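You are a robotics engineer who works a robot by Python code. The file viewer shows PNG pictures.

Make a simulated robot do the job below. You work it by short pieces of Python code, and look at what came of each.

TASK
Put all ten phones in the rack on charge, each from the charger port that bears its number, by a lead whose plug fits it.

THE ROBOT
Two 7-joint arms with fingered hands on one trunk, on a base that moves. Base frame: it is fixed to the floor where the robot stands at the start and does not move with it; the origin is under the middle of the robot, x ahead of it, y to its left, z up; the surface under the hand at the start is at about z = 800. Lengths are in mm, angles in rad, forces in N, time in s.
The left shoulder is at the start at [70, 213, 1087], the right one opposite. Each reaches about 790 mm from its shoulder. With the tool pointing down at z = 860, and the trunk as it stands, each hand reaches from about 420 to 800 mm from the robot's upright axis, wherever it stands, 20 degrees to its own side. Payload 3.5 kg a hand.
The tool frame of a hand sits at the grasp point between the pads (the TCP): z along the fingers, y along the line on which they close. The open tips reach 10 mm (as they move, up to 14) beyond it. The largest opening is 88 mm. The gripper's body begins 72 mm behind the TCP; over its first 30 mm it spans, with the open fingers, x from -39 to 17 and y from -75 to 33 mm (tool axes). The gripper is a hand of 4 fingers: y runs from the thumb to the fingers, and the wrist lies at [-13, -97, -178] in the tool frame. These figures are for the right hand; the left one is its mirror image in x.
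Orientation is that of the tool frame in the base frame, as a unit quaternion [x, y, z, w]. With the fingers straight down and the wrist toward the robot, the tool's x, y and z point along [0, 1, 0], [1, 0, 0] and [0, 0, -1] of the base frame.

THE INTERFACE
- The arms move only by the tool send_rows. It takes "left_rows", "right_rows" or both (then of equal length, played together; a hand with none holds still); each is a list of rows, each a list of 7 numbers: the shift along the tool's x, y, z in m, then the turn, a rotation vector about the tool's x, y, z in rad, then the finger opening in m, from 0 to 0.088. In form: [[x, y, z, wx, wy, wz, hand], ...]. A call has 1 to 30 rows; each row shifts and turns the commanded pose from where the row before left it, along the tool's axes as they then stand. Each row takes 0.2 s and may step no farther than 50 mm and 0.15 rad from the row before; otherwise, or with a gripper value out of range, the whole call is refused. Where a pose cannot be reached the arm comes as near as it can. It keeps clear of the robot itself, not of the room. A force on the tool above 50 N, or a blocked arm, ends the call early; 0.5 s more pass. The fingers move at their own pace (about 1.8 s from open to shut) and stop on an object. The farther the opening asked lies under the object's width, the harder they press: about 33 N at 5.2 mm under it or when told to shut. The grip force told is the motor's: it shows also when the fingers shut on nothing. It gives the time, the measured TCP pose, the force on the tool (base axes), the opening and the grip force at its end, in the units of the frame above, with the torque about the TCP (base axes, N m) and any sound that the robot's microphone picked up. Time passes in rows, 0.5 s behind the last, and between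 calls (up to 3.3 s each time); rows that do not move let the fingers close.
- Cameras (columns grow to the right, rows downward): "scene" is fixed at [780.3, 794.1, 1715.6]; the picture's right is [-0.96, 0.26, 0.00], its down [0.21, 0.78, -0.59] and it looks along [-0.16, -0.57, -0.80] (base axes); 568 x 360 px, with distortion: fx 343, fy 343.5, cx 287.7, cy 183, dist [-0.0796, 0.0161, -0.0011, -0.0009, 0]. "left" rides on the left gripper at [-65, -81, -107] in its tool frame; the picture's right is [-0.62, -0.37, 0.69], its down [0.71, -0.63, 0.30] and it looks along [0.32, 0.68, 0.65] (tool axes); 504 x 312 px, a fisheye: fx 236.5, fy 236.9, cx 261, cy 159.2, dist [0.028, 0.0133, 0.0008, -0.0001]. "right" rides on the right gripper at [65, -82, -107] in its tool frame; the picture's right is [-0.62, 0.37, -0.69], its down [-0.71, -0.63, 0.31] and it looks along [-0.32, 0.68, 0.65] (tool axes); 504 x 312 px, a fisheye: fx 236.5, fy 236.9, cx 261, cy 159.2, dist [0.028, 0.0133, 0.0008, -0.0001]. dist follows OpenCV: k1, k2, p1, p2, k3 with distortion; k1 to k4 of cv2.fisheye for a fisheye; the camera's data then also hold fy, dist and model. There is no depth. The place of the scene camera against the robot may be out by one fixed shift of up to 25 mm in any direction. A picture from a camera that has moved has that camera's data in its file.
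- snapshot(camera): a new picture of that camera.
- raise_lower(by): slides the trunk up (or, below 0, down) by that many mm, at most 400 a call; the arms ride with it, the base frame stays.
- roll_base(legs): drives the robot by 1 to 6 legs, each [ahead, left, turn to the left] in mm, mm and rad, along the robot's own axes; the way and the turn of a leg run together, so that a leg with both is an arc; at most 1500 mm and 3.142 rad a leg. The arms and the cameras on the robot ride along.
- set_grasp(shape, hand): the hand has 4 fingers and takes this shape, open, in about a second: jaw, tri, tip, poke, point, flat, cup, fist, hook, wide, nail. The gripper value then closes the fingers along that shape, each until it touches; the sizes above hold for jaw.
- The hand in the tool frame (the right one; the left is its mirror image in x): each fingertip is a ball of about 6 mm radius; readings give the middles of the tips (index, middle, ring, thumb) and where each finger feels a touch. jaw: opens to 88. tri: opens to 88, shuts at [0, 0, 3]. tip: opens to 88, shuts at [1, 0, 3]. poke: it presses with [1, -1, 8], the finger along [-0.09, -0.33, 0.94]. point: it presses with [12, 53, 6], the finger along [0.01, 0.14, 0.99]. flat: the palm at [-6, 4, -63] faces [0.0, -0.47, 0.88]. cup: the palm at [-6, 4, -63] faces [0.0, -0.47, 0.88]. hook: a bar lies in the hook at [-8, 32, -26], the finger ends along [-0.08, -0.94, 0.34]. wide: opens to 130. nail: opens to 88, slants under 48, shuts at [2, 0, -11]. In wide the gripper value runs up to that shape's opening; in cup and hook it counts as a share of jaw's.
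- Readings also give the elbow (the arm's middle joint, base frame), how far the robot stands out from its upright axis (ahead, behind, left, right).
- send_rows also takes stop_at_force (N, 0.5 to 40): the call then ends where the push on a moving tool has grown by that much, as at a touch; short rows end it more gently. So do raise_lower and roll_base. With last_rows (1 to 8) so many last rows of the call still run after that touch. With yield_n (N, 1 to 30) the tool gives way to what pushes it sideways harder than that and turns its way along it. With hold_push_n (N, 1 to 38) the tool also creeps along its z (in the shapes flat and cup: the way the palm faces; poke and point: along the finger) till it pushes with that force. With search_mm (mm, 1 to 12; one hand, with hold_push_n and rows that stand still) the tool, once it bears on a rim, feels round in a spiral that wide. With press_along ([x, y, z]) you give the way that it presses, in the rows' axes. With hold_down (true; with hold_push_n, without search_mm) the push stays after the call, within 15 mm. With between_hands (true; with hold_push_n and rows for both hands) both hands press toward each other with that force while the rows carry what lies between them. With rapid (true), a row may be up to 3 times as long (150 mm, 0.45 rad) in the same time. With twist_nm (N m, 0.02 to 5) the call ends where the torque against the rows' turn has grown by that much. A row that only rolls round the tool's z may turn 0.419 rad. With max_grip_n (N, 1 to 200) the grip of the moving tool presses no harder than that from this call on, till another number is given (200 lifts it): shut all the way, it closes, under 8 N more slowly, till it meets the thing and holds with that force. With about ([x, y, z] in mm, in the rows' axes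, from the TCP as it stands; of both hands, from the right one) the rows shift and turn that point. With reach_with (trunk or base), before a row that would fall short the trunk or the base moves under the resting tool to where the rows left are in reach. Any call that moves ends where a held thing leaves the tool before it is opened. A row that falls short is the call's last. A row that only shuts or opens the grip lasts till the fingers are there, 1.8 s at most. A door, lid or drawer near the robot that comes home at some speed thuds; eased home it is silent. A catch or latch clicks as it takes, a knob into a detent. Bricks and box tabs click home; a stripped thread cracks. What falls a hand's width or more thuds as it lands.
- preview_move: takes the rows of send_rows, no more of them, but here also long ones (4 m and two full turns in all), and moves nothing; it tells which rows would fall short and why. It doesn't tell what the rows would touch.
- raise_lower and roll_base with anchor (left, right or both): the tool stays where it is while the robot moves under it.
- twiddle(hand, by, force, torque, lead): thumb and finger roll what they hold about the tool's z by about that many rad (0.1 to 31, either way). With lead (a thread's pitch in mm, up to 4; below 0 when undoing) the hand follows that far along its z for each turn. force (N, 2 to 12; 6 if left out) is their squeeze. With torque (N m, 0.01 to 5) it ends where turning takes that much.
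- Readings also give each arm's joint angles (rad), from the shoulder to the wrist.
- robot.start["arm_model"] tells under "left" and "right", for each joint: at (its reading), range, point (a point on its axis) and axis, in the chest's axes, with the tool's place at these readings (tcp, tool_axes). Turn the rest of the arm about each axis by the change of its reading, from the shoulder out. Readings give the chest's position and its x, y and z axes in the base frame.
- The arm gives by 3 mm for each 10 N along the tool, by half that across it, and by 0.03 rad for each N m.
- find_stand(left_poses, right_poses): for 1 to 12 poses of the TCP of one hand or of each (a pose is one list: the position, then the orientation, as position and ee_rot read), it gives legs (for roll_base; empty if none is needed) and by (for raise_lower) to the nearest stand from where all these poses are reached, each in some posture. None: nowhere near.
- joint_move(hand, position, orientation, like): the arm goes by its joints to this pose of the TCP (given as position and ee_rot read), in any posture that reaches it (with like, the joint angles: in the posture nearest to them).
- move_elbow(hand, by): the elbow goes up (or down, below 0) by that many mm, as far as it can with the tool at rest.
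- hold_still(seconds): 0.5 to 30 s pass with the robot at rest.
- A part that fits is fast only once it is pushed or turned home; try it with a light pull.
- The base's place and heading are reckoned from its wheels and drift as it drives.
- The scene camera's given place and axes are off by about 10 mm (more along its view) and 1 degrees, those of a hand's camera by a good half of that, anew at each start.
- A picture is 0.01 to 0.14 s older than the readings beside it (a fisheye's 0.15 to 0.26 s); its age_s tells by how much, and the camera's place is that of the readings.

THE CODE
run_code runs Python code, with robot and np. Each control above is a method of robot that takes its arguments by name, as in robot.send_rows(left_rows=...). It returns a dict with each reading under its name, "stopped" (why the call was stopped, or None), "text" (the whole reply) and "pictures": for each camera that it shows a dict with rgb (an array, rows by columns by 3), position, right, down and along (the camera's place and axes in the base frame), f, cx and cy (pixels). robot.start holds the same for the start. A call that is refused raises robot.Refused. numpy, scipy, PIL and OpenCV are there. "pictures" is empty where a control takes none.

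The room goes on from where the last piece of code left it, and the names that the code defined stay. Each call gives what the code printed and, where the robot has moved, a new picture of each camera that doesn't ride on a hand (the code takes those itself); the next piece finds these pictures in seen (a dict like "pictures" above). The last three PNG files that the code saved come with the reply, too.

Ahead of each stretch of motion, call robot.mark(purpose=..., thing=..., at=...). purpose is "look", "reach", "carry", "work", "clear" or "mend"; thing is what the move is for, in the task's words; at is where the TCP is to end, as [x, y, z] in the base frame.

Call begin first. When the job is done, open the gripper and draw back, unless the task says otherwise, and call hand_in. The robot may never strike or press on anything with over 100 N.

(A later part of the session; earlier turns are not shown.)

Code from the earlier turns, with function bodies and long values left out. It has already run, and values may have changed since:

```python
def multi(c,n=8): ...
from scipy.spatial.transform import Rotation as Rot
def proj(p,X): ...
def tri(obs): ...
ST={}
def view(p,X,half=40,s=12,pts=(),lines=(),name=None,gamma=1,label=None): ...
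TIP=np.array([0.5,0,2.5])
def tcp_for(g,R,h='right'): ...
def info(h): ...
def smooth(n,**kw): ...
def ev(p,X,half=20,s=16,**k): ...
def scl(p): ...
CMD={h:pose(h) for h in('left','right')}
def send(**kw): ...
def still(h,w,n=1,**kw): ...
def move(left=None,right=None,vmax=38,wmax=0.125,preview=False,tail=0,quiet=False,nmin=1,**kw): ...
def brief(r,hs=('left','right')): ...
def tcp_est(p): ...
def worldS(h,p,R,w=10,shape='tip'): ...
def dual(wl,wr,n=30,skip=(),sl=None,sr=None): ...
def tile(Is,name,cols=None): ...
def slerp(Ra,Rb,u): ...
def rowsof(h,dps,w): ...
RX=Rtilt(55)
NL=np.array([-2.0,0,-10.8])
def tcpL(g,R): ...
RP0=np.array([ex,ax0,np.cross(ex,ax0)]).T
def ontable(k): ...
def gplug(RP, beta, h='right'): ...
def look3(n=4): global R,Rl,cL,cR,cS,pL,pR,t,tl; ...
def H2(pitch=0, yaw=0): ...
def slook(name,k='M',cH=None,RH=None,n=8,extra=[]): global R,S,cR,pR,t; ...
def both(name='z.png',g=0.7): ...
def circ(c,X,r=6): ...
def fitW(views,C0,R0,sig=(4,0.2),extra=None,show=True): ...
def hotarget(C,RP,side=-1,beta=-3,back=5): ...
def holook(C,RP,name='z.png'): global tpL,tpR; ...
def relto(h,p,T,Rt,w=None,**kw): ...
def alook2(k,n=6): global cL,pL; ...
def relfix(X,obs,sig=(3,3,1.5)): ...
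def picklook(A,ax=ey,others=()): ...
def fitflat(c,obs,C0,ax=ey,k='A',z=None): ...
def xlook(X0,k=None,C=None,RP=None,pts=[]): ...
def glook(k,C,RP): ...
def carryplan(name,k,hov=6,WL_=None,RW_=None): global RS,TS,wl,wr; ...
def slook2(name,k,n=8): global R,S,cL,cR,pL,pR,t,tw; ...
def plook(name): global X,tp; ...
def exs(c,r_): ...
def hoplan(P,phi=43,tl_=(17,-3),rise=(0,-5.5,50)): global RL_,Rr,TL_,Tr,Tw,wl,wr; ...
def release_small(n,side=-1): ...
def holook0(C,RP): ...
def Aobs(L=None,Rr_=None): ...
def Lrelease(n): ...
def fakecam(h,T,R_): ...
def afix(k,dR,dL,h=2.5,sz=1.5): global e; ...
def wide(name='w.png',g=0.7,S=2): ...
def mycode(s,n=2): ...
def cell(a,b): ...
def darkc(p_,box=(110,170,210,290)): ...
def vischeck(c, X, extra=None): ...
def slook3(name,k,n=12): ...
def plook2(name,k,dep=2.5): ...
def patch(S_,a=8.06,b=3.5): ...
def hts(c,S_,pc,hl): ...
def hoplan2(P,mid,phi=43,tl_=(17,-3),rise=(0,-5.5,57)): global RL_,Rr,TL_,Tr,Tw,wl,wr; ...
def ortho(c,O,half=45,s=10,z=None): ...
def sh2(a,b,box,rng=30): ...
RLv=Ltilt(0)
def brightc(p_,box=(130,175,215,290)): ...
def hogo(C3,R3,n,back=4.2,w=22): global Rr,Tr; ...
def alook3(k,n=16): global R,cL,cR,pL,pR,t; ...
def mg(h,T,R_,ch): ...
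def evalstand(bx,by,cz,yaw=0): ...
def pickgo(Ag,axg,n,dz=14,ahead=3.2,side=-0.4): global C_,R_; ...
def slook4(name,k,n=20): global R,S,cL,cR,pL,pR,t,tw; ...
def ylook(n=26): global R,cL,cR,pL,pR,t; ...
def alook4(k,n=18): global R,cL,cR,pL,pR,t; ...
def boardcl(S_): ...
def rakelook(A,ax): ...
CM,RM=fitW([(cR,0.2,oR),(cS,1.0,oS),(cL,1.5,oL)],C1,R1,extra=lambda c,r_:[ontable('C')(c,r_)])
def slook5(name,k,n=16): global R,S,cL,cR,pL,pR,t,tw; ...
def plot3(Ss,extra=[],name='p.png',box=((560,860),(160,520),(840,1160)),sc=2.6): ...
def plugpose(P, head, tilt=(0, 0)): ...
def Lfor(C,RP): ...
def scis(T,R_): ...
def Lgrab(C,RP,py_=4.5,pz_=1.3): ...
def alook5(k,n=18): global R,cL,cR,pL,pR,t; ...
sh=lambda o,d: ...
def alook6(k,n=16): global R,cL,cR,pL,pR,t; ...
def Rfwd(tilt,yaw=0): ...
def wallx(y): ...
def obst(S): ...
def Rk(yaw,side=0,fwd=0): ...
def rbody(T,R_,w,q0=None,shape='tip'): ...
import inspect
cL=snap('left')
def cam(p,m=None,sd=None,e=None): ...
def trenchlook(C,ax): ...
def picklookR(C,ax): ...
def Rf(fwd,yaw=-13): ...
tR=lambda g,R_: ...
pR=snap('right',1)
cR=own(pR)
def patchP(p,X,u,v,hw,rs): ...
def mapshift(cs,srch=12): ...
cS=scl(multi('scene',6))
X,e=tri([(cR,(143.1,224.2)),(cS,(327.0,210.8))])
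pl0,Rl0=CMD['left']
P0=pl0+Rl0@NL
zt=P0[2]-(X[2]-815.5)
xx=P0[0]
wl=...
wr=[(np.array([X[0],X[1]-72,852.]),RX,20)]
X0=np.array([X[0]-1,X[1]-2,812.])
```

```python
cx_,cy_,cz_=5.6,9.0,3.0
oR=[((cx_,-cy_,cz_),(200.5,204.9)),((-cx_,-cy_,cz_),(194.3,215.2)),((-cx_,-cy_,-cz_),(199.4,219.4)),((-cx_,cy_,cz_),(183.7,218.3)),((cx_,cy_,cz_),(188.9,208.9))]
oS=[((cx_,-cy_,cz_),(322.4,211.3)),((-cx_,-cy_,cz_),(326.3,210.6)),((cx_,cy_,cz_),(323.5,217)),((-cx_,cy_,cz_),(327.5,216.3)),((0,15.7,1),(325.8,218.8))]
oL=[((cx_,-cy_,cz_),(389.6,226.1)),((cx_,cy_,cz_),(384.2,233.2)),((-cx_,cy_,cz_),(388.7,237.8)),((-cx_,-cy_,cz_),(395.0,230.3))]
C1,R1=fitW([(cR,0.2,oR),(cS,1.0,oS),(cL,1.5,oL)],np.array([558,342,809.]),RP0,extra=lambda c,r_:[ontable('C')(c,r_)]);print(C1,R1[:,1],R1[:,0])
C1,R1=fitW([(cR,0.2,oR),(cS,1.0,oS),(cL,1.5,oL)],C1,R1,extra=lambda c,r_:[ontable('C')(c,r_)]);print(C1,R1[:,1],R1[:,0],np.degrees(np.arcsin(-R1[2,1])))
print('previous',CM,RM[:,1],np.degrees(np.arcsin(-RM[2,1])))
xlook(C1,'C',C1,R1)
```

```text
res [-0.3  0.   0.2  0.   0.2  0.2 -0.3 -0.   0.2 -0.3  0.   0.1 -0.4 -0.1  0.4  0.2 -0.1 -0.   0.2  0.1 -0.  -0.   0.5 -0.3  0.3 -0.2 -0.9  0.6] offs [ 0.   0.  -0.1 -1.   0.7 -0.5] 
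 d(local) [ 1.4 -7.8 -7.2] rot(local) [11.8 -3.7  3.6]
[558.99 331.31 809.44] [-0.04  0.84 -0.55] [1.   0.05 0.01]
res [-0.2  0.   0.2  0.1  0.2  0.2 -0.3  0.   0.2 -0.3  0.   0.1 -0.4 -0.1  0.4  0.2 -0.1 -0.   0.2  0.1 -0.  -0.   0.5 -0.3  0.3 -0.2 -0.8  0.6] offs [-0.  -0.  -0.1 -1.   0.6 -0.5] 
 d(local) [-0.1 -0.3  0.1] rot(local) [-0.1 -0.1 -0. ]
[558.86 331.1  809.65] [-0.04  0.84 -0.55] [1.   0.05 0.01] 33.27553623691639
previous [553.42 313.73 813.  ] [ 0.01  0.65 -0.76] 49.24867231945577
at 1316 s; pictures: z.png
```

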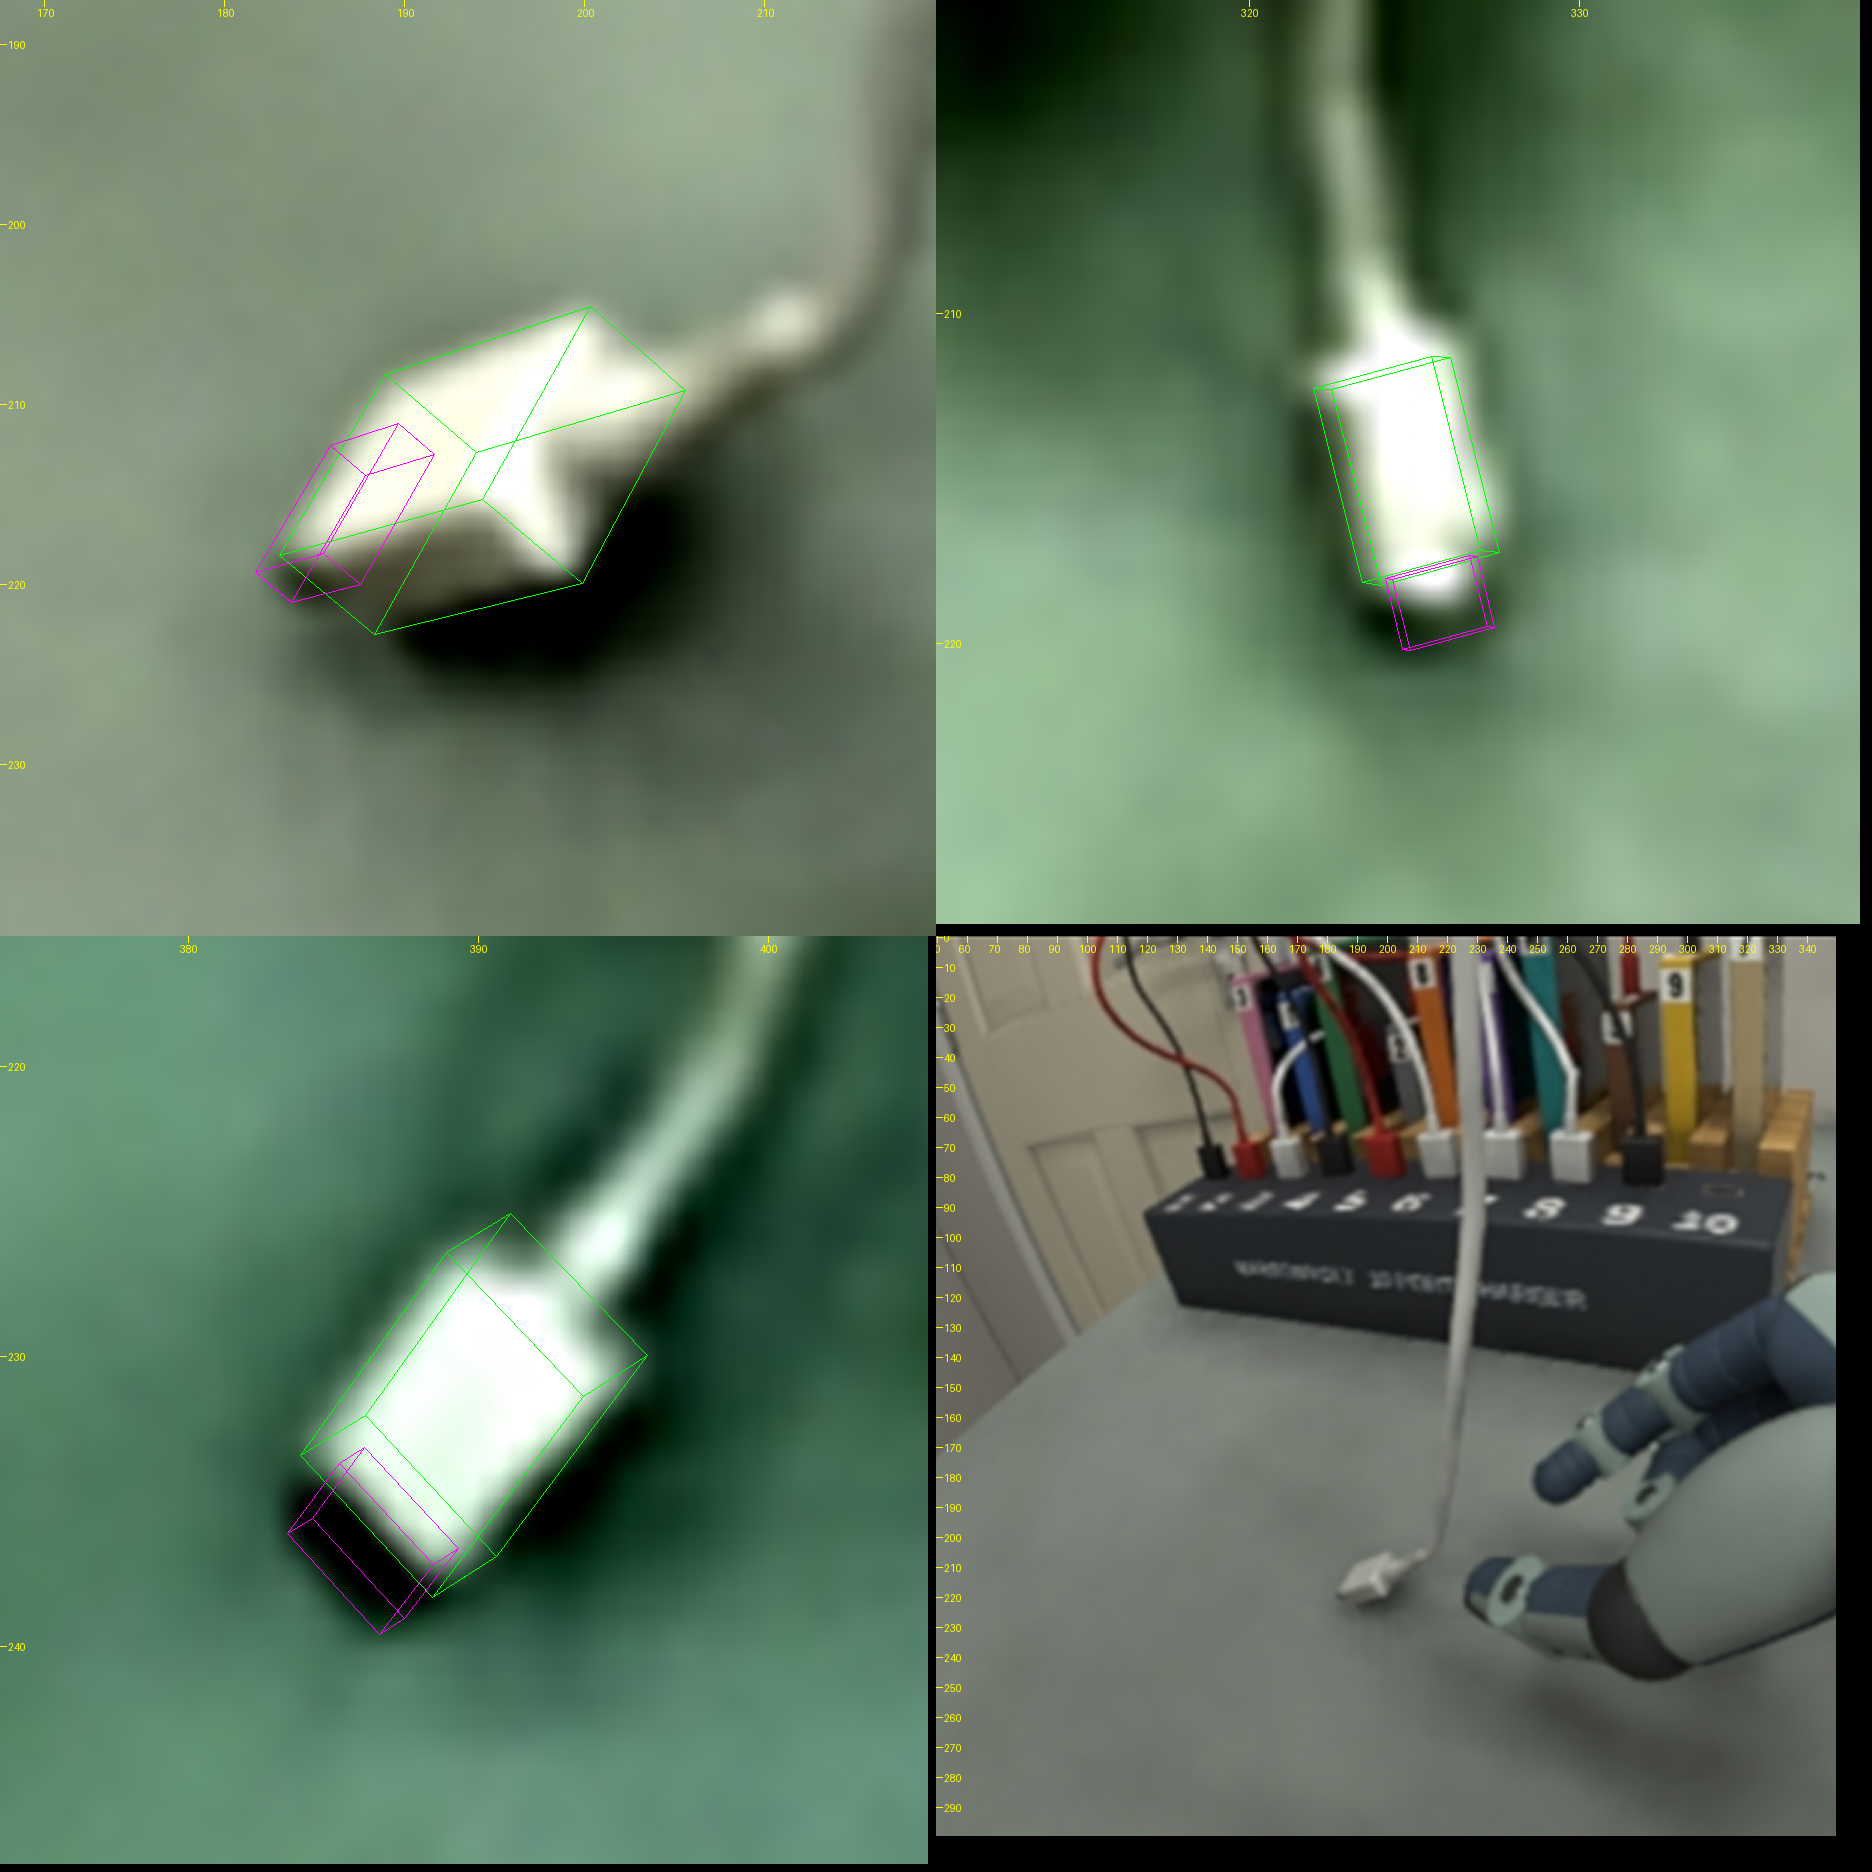

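```python
tipw_=C1+R1[:,1]*15.7
Rg=Rot.from_rotvec(-R1[:,0]*np.radians(10)).as_matrix()@R1;print(Rg[:,1])
Cg=tipw_-Rg[:,1]*15.7
Rr=gplug(Rg,-4);g=Cg-Rg[:,1]*14-0.6*Rr[:,0]
T=tcp_for(g,Rr);t,R=tcp_est(pR);d=(CMD['right'][0]-t)*0.7;print(d,T)
for gg in (g,Cg-Rg[:,1]*5.5):
    S_=worldS('right',tcp_for(gg,Rr),Rr,19);print('table',(S_[:,2]-S_[:,3]).min()-800)
wl=[(CMD['left'][0]+[0,1,6],RLv,0)]
wr=[(T+d-Rr[:,2]*16-Rr[:,0]*3,slerp(CMD['right'][1],Rr,.6),19),(T+d,Rr,19)]
r=move(left=wl,right=wr,nmin=8,tail=3)
look3(8);glook('C',Cg,Rg)
```

```text
[-0.03  0.73 -0.69]
[ 0.64 -0.93 -0.36] [559.27 319.98 822.13]
table 14.0259724613245
table 8.663713409352226
t 1318.0 stopped=None
 left p=[563.0, 334.4, 1106.7] F=[0.12, -0.23, -0.15] w=12.0 g=7.3 q=[ 2.66 -0.13  1.13  1.78  0.97 -0.32  0.32]
   touch [[-1.7, 6.9, -9.1], None, None, [-1.5, -8.7, -10.8]]
 right p=[559.7, 320.3, 822.0] F=[-0.26, -0.19, -0.33] w=21.2 g=0.1 q=[ 1.58  0.85  0.53  2.02 -0.53  0.28 -0.75]
  err left [-1.1  1.4 -0.4] [-0.1  0.2 -0.2]
  err right [-0.2  1.2  0.2] [ 0.  -0.2  0.2]
pinch in plug [ -0.1 -13.9  -0.7]
at 1318 s; pictures: scene, z.png
```

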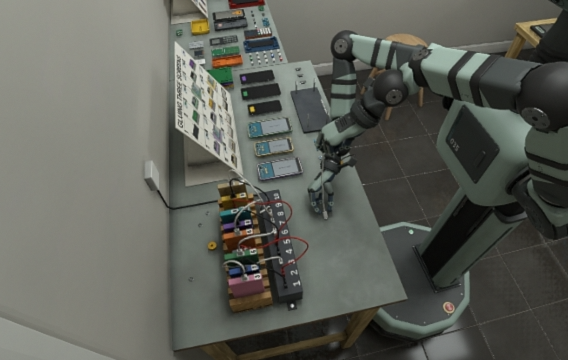

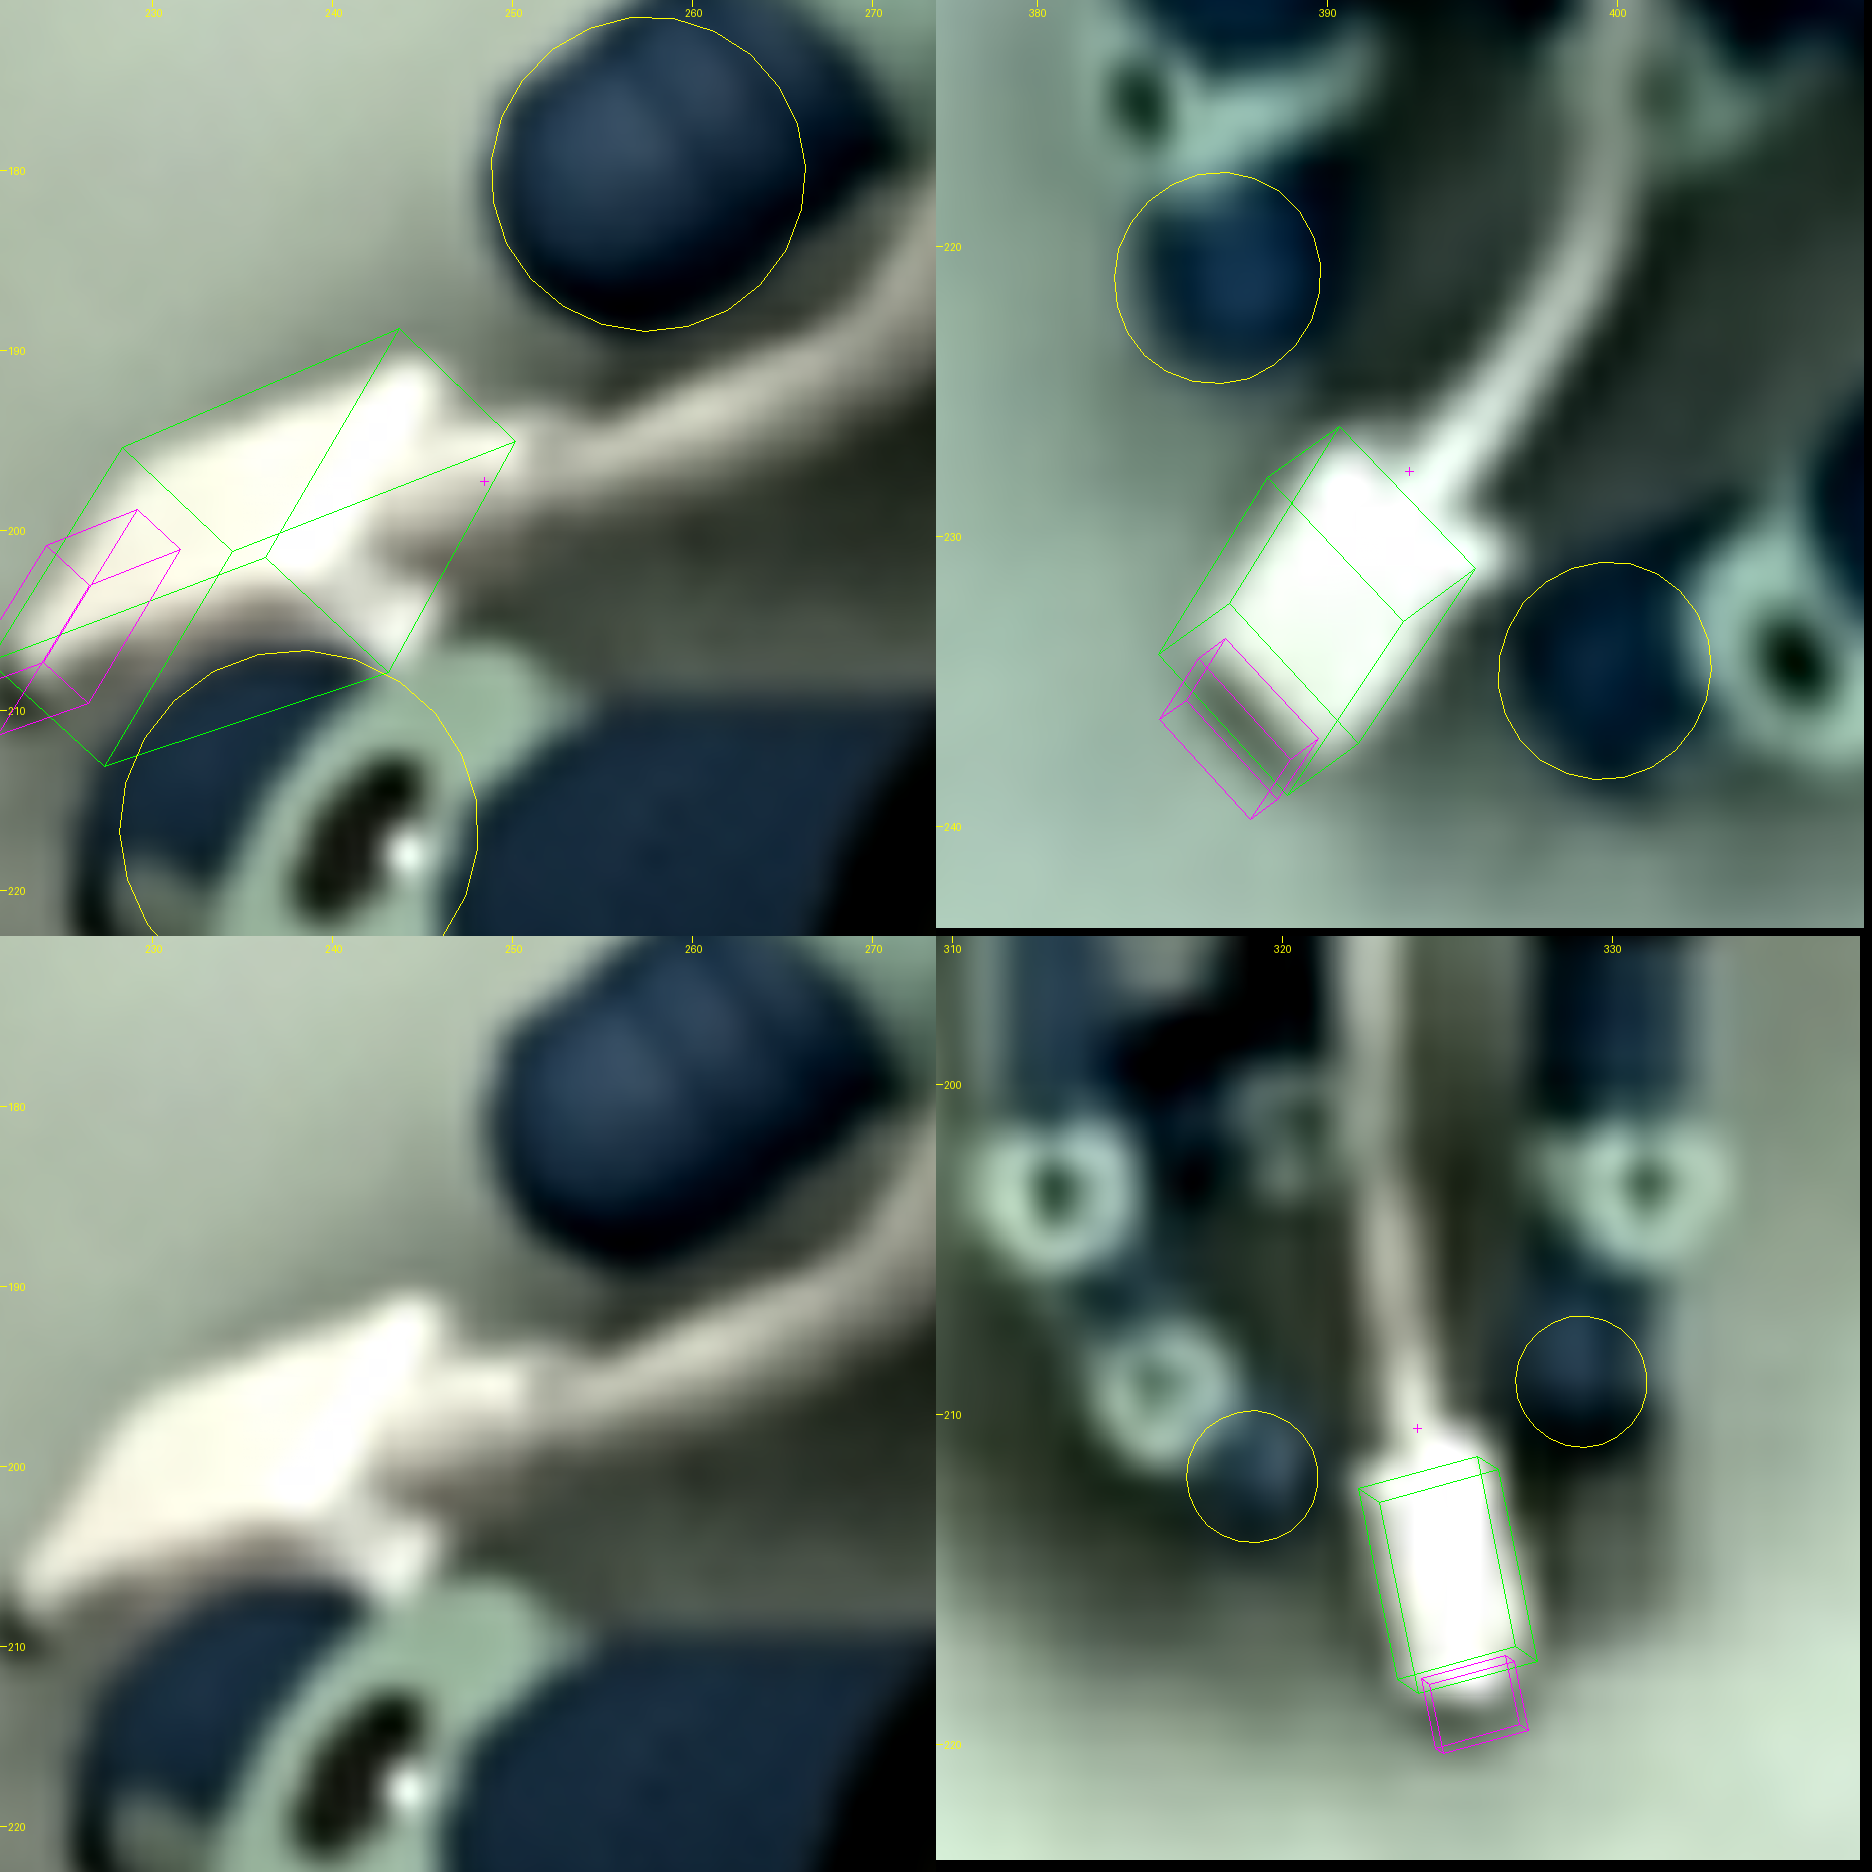

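```python
oR=[((cx_,-cy_,cz_),(245,190.1)),((-cx_,-cy_,cz_),(237.3,202.5)),((-cx_,-cy_,-cz_),(243.9,207.4)),((-cx_,cy_,cz_),(222.7,208)),((cx_,cy_,cz_),(229,196.3))]
oS=[((cx_,-cy_,cz_),(322.5,211.5)),((-cx_,-cy_,cz_),(326.2,210.7)),((cx_,cy_,cz_),(323.6,217.2)),((-cx_,cy_,cz_),(327.4,216.5))]
oL=[((cx_,-cy_,-cz_),(390.8,225.8)),((-cx_,-cy_,-cz_),(396.4,230.5)),((cx_,cy_,cz_),(385.2,233.6)),((-cx_,cy_,cz_),(389.3,238))]
CM,RM=fitW([(cR,0.2,oR),(cS,1.0,oS),(cL,1.5,oL)],Cg,Rg,extra=lambda c,r_:[ontable('C')(c,r_)]);print(CM,RM[:,1],RM[:,0],np.degrees(np.arcsin(-RM[2,1])))
Rr=gplug(RM,-4.5);g=CM-RM[:,1]*5.4-0.6*Rr[:,0]
T=tcp_for(g,Rr);t,R=tcp_est(pR);d=(CMD['right'][0]-t);print(d,T-t,np.degrees(Rot.from_matrix(Rr@R.T).as_rotvec()))
S_=worldS('right',T,Rr,19);print('table',(S_[:,2]-S_[:,3]).min()-800)
Rc=Rr@R.T@CMD['right'][1]
r=move(right=[(T+d,Rc,19)],nmin=4,tail=3)
look3(8);glook('C',CM,RM)
```

```text
res [-0.4 -0.3  0.3 -0.3  0.1  0.7 -0.3 -0.1  0.4 -0.   0.1  0.2 -0.1  0.   0.2  0.1 -0.1 -0.1  0.4  0.  -0.7 -0.  -0.  -0.1  0.3  0.1] offs [-0.  -0.  -0.3 -0.9  0.5 -0.3] 
 d(local) [-0.  -0.4 -0.7] rot(local) [-0.1 -0.7  0.2]
[558.76 332.02 811.56] [-0.03  0.73 -0.69] [1.   0.06 0.02] 43.39739567718585
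[ 0.61 -1.47 -0.48] [-0.22  4.95 -6.26] [ 0.32 -0.2   0.45]
table 7.792228534488231
t 1319.7 stopped=None
 right p=[559.7, 324.6, 816.4] F=[-0.02, 0.16, 0.0] w=21.2 g=0.1 q=[ 1.55  0.83  0.54  2.   -0.55  0.28 -0.75]
  err right [0.  0.6 0.9] [-0.3  0.  -0.3]
pinch in plug [ 0.9 -5.9 -1.9]
at 1320 s; pictures: scene, z.png
```

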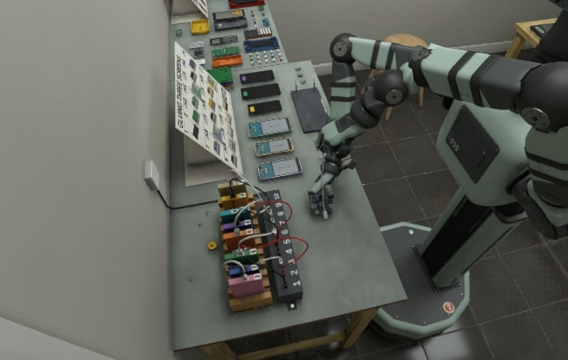

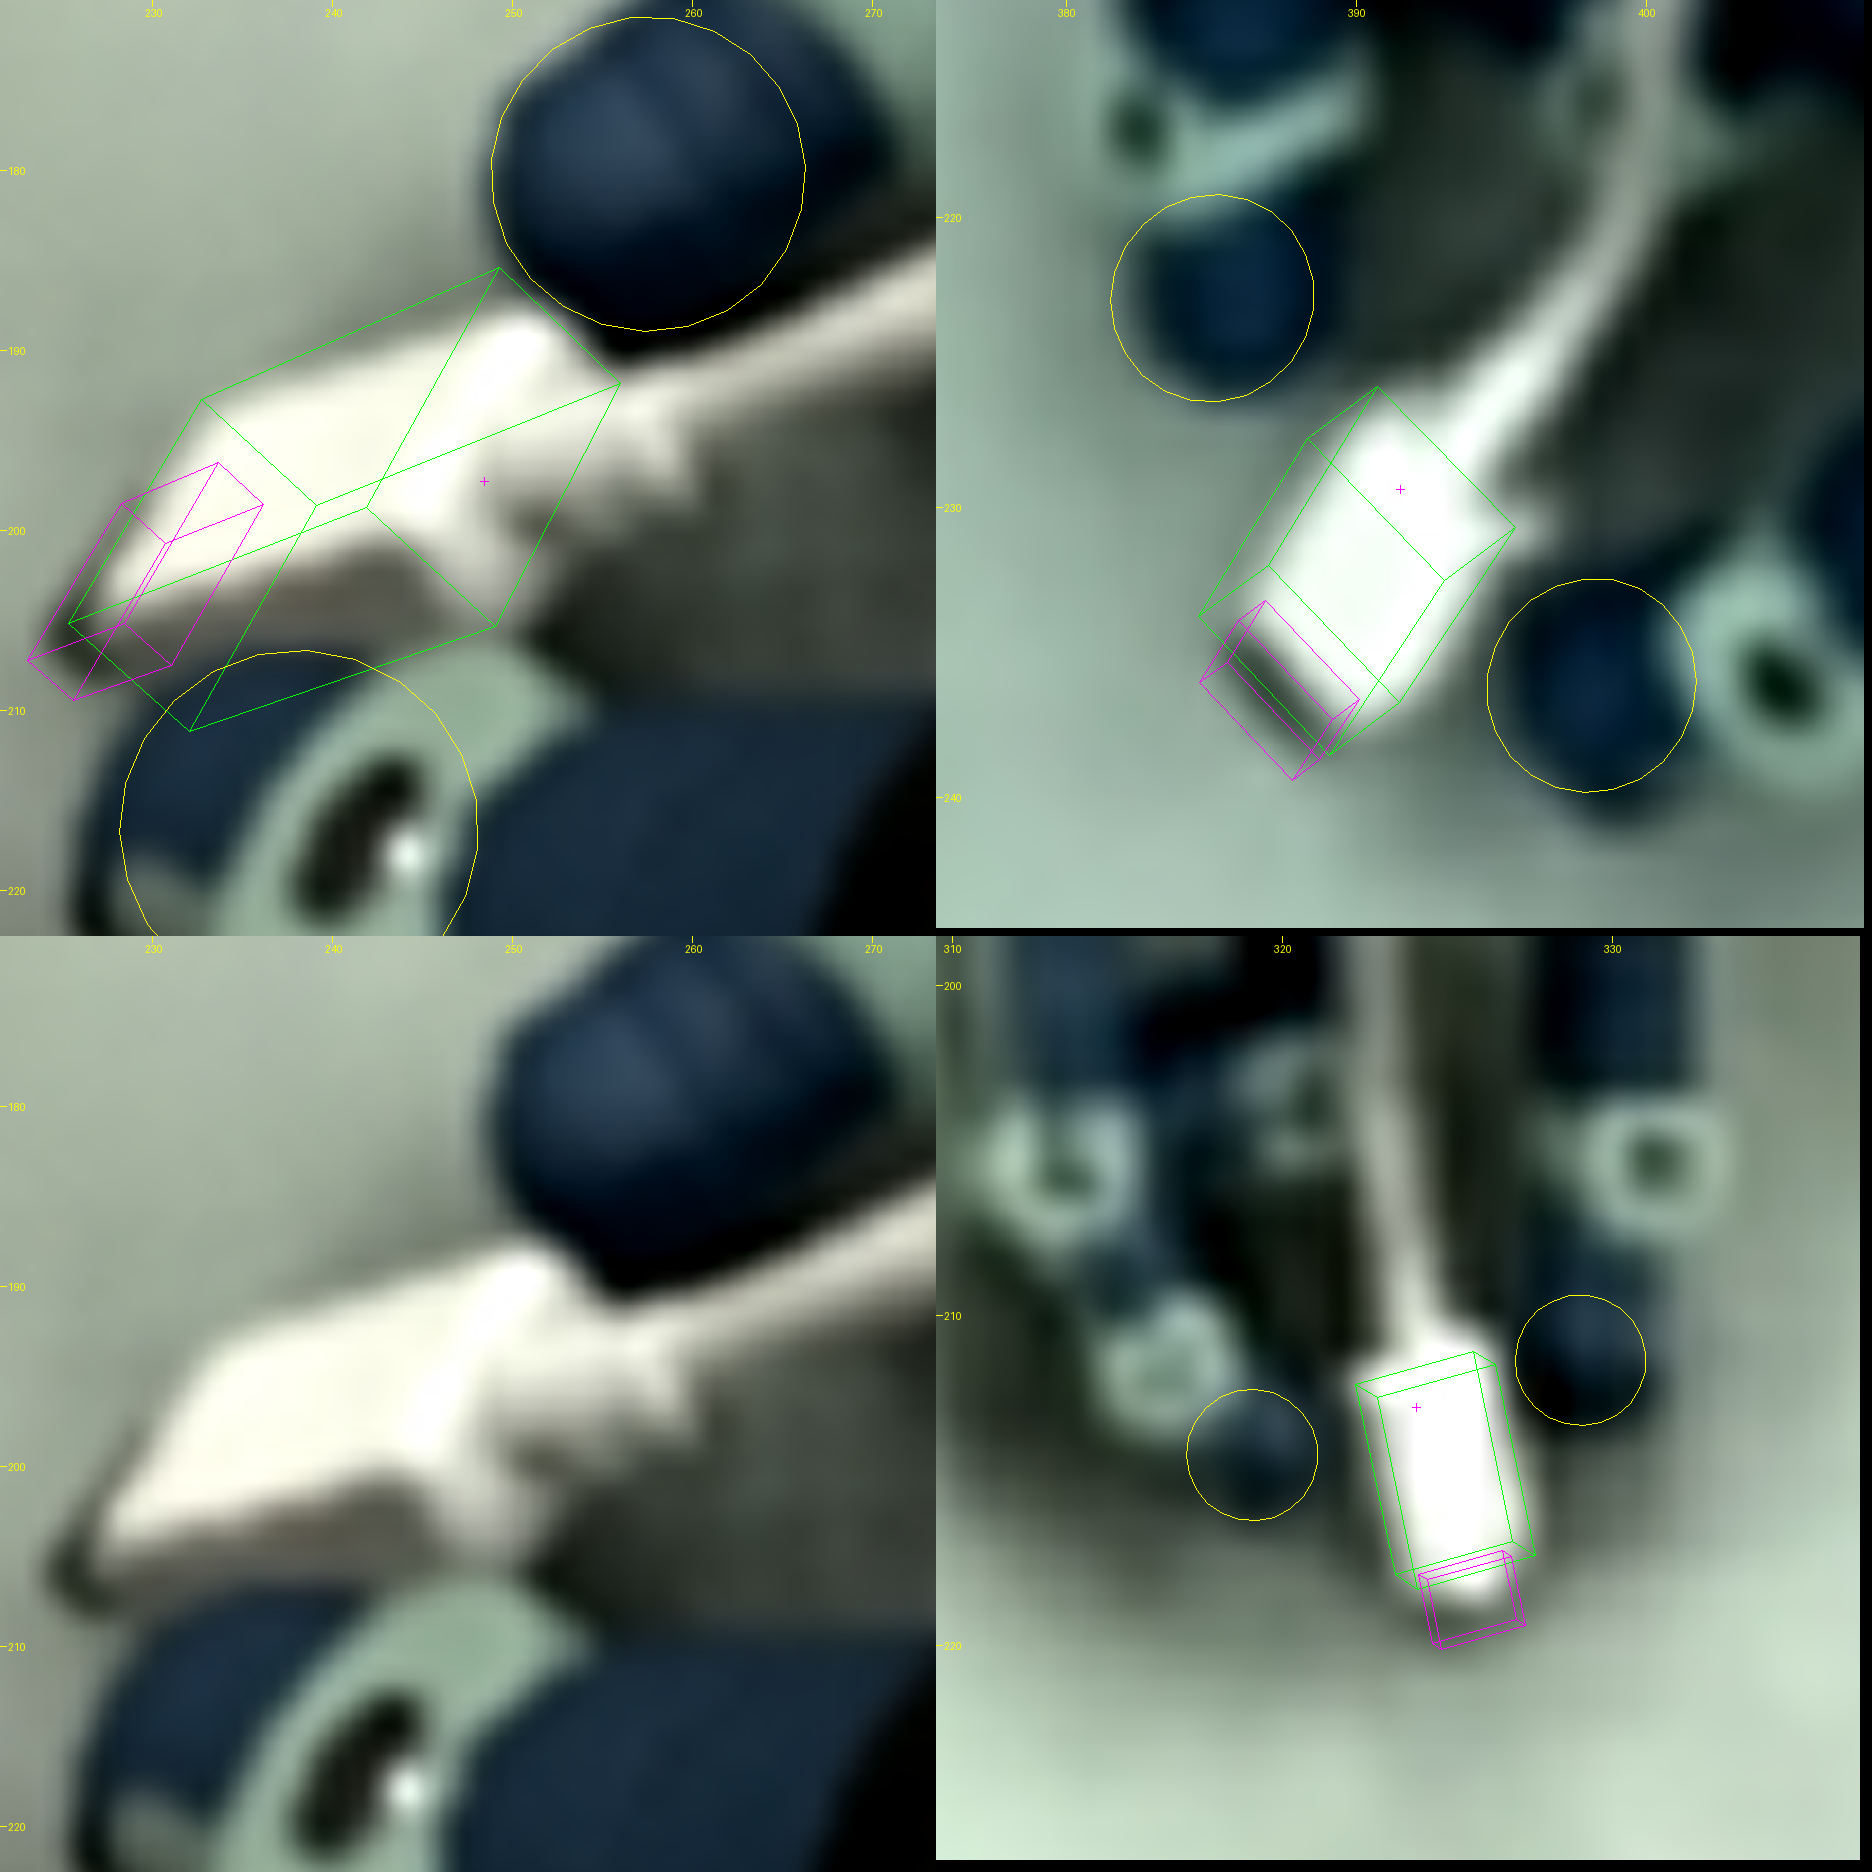

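```python
oR=[((cx_,-cy_,cz_),(250.8,187.2)),((-cx_,-cy_,cz_),(243.8,200.0)),((-cx_,-cy_,-cz_),(249.8,205.3)),((-cx_,cy_,cz_),(226.3,205)),((cx_,cy_,cz_),(233,193.3))]
oL=[((cx_,-cy_,-cz_),(391.2,225.6)),((-cx_,-cy_,-cz_),(396.6,230.3)),((cx_,cy_,cz_),(385.5,233.4)),((-cx_,cy_,cz_),(389.6,237.8))]
CM2,RM2=fitW([(cR,0.2,oR),(cS,1.0,oS),(cL,1.5,oL)],CM,RM,extra=lambda c,r_:[ontable('C')(c,r_)*0.5]);print(CM2,RM2[:,1],RM2[:,0],np.degrees(np.arcsin(-RM2[2,1])))
tp=[t+R@np.array(ST['right_fingertips'][i]) for i in(0,3)];print([(RM2.T@(x-CM2)).round(1) for x in tp],ST['right_fingertips'])
print((RM2.T@(t+R@TIP-CM2)).round(1),np.degrees(Rot.from_matrix(gplug(RM2,0).T@R).as_rotvec()).round(1))
```

```text
res [-0.2 -0.3 -0.1 -0.3  0.2  0.7 -0.1  0.1  0.3 -0.1  0.   0.2 -0.2 -0.   0.3  0.2 -0.1 -0.1  0.4 -0.1 -0.5 -0.2 -0.1  0.   0.2  0.2] offs [-0.  -0.  -0.2 -0.8  0.6 -0.2] 
 d(local) [ 0.2  0.2 -0.7] rot(local) [3.3 0.3 0.6]
[558.98 331.64 810.91] [-0.05  0.76 -0.64] [1.   0.07 0.01] 40.09506686225121
[array([16.8, -6.1, -0.8]), array([-15.5,  -6.1,  -0.7])] [[0.0, 16.0, 2.5], [-7.7, -2.2, -40.0], [-21.1, -6.2, -46.9], [0.0, -16.3, 2.0]]
[ 0.8 -5.9 -0.2] [-0.9  0.9  0.1]
at 1320 s; pictures: none, as the robot has not moved
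```

```python
CM,RM=CM2,RM2
dv=RM@np.array([-0.6,0.6,0.55])
r=send(right_rows=rowsof('right',[dv,dv*0],19)+rowsof('right',[dv*0]*2,0),max_grip_n=7);r=still('right',0,2,max_grip_n=9);brief(r,['right']);info('right')
look3(10);glook('C',CM,RM)
tile([ev(cR,(241,197),20,23),view(cR,(241,197),20,23,gamma=0.8)],'s.png',2)
```

```text
t 1322.4 stopped=None
 right p=[559.5, 325.0, 816.9] F=[-0.03, 0.28, -0.2] w=9.0 g=9.0 q=[ 1.55  0.82  0.54  2.   -0.55  0.29 -0.76]
   touch [[-0.2, 7.2, 3.7], None, None, [0.1, -5.3, 2.0]]
  tips [[0.3, 11.5, 2.9], [-0.1, -8.5, 1.8]] mid [560.9 327.  815.5] touch [[-0.2, 7.2, 3.7], None, None, [0.1, -5.3, 2.0]]
pinch in plug [ 2.  -5.9  0.1]
at 1322 s; pictures: scene, z.png, s.png
```

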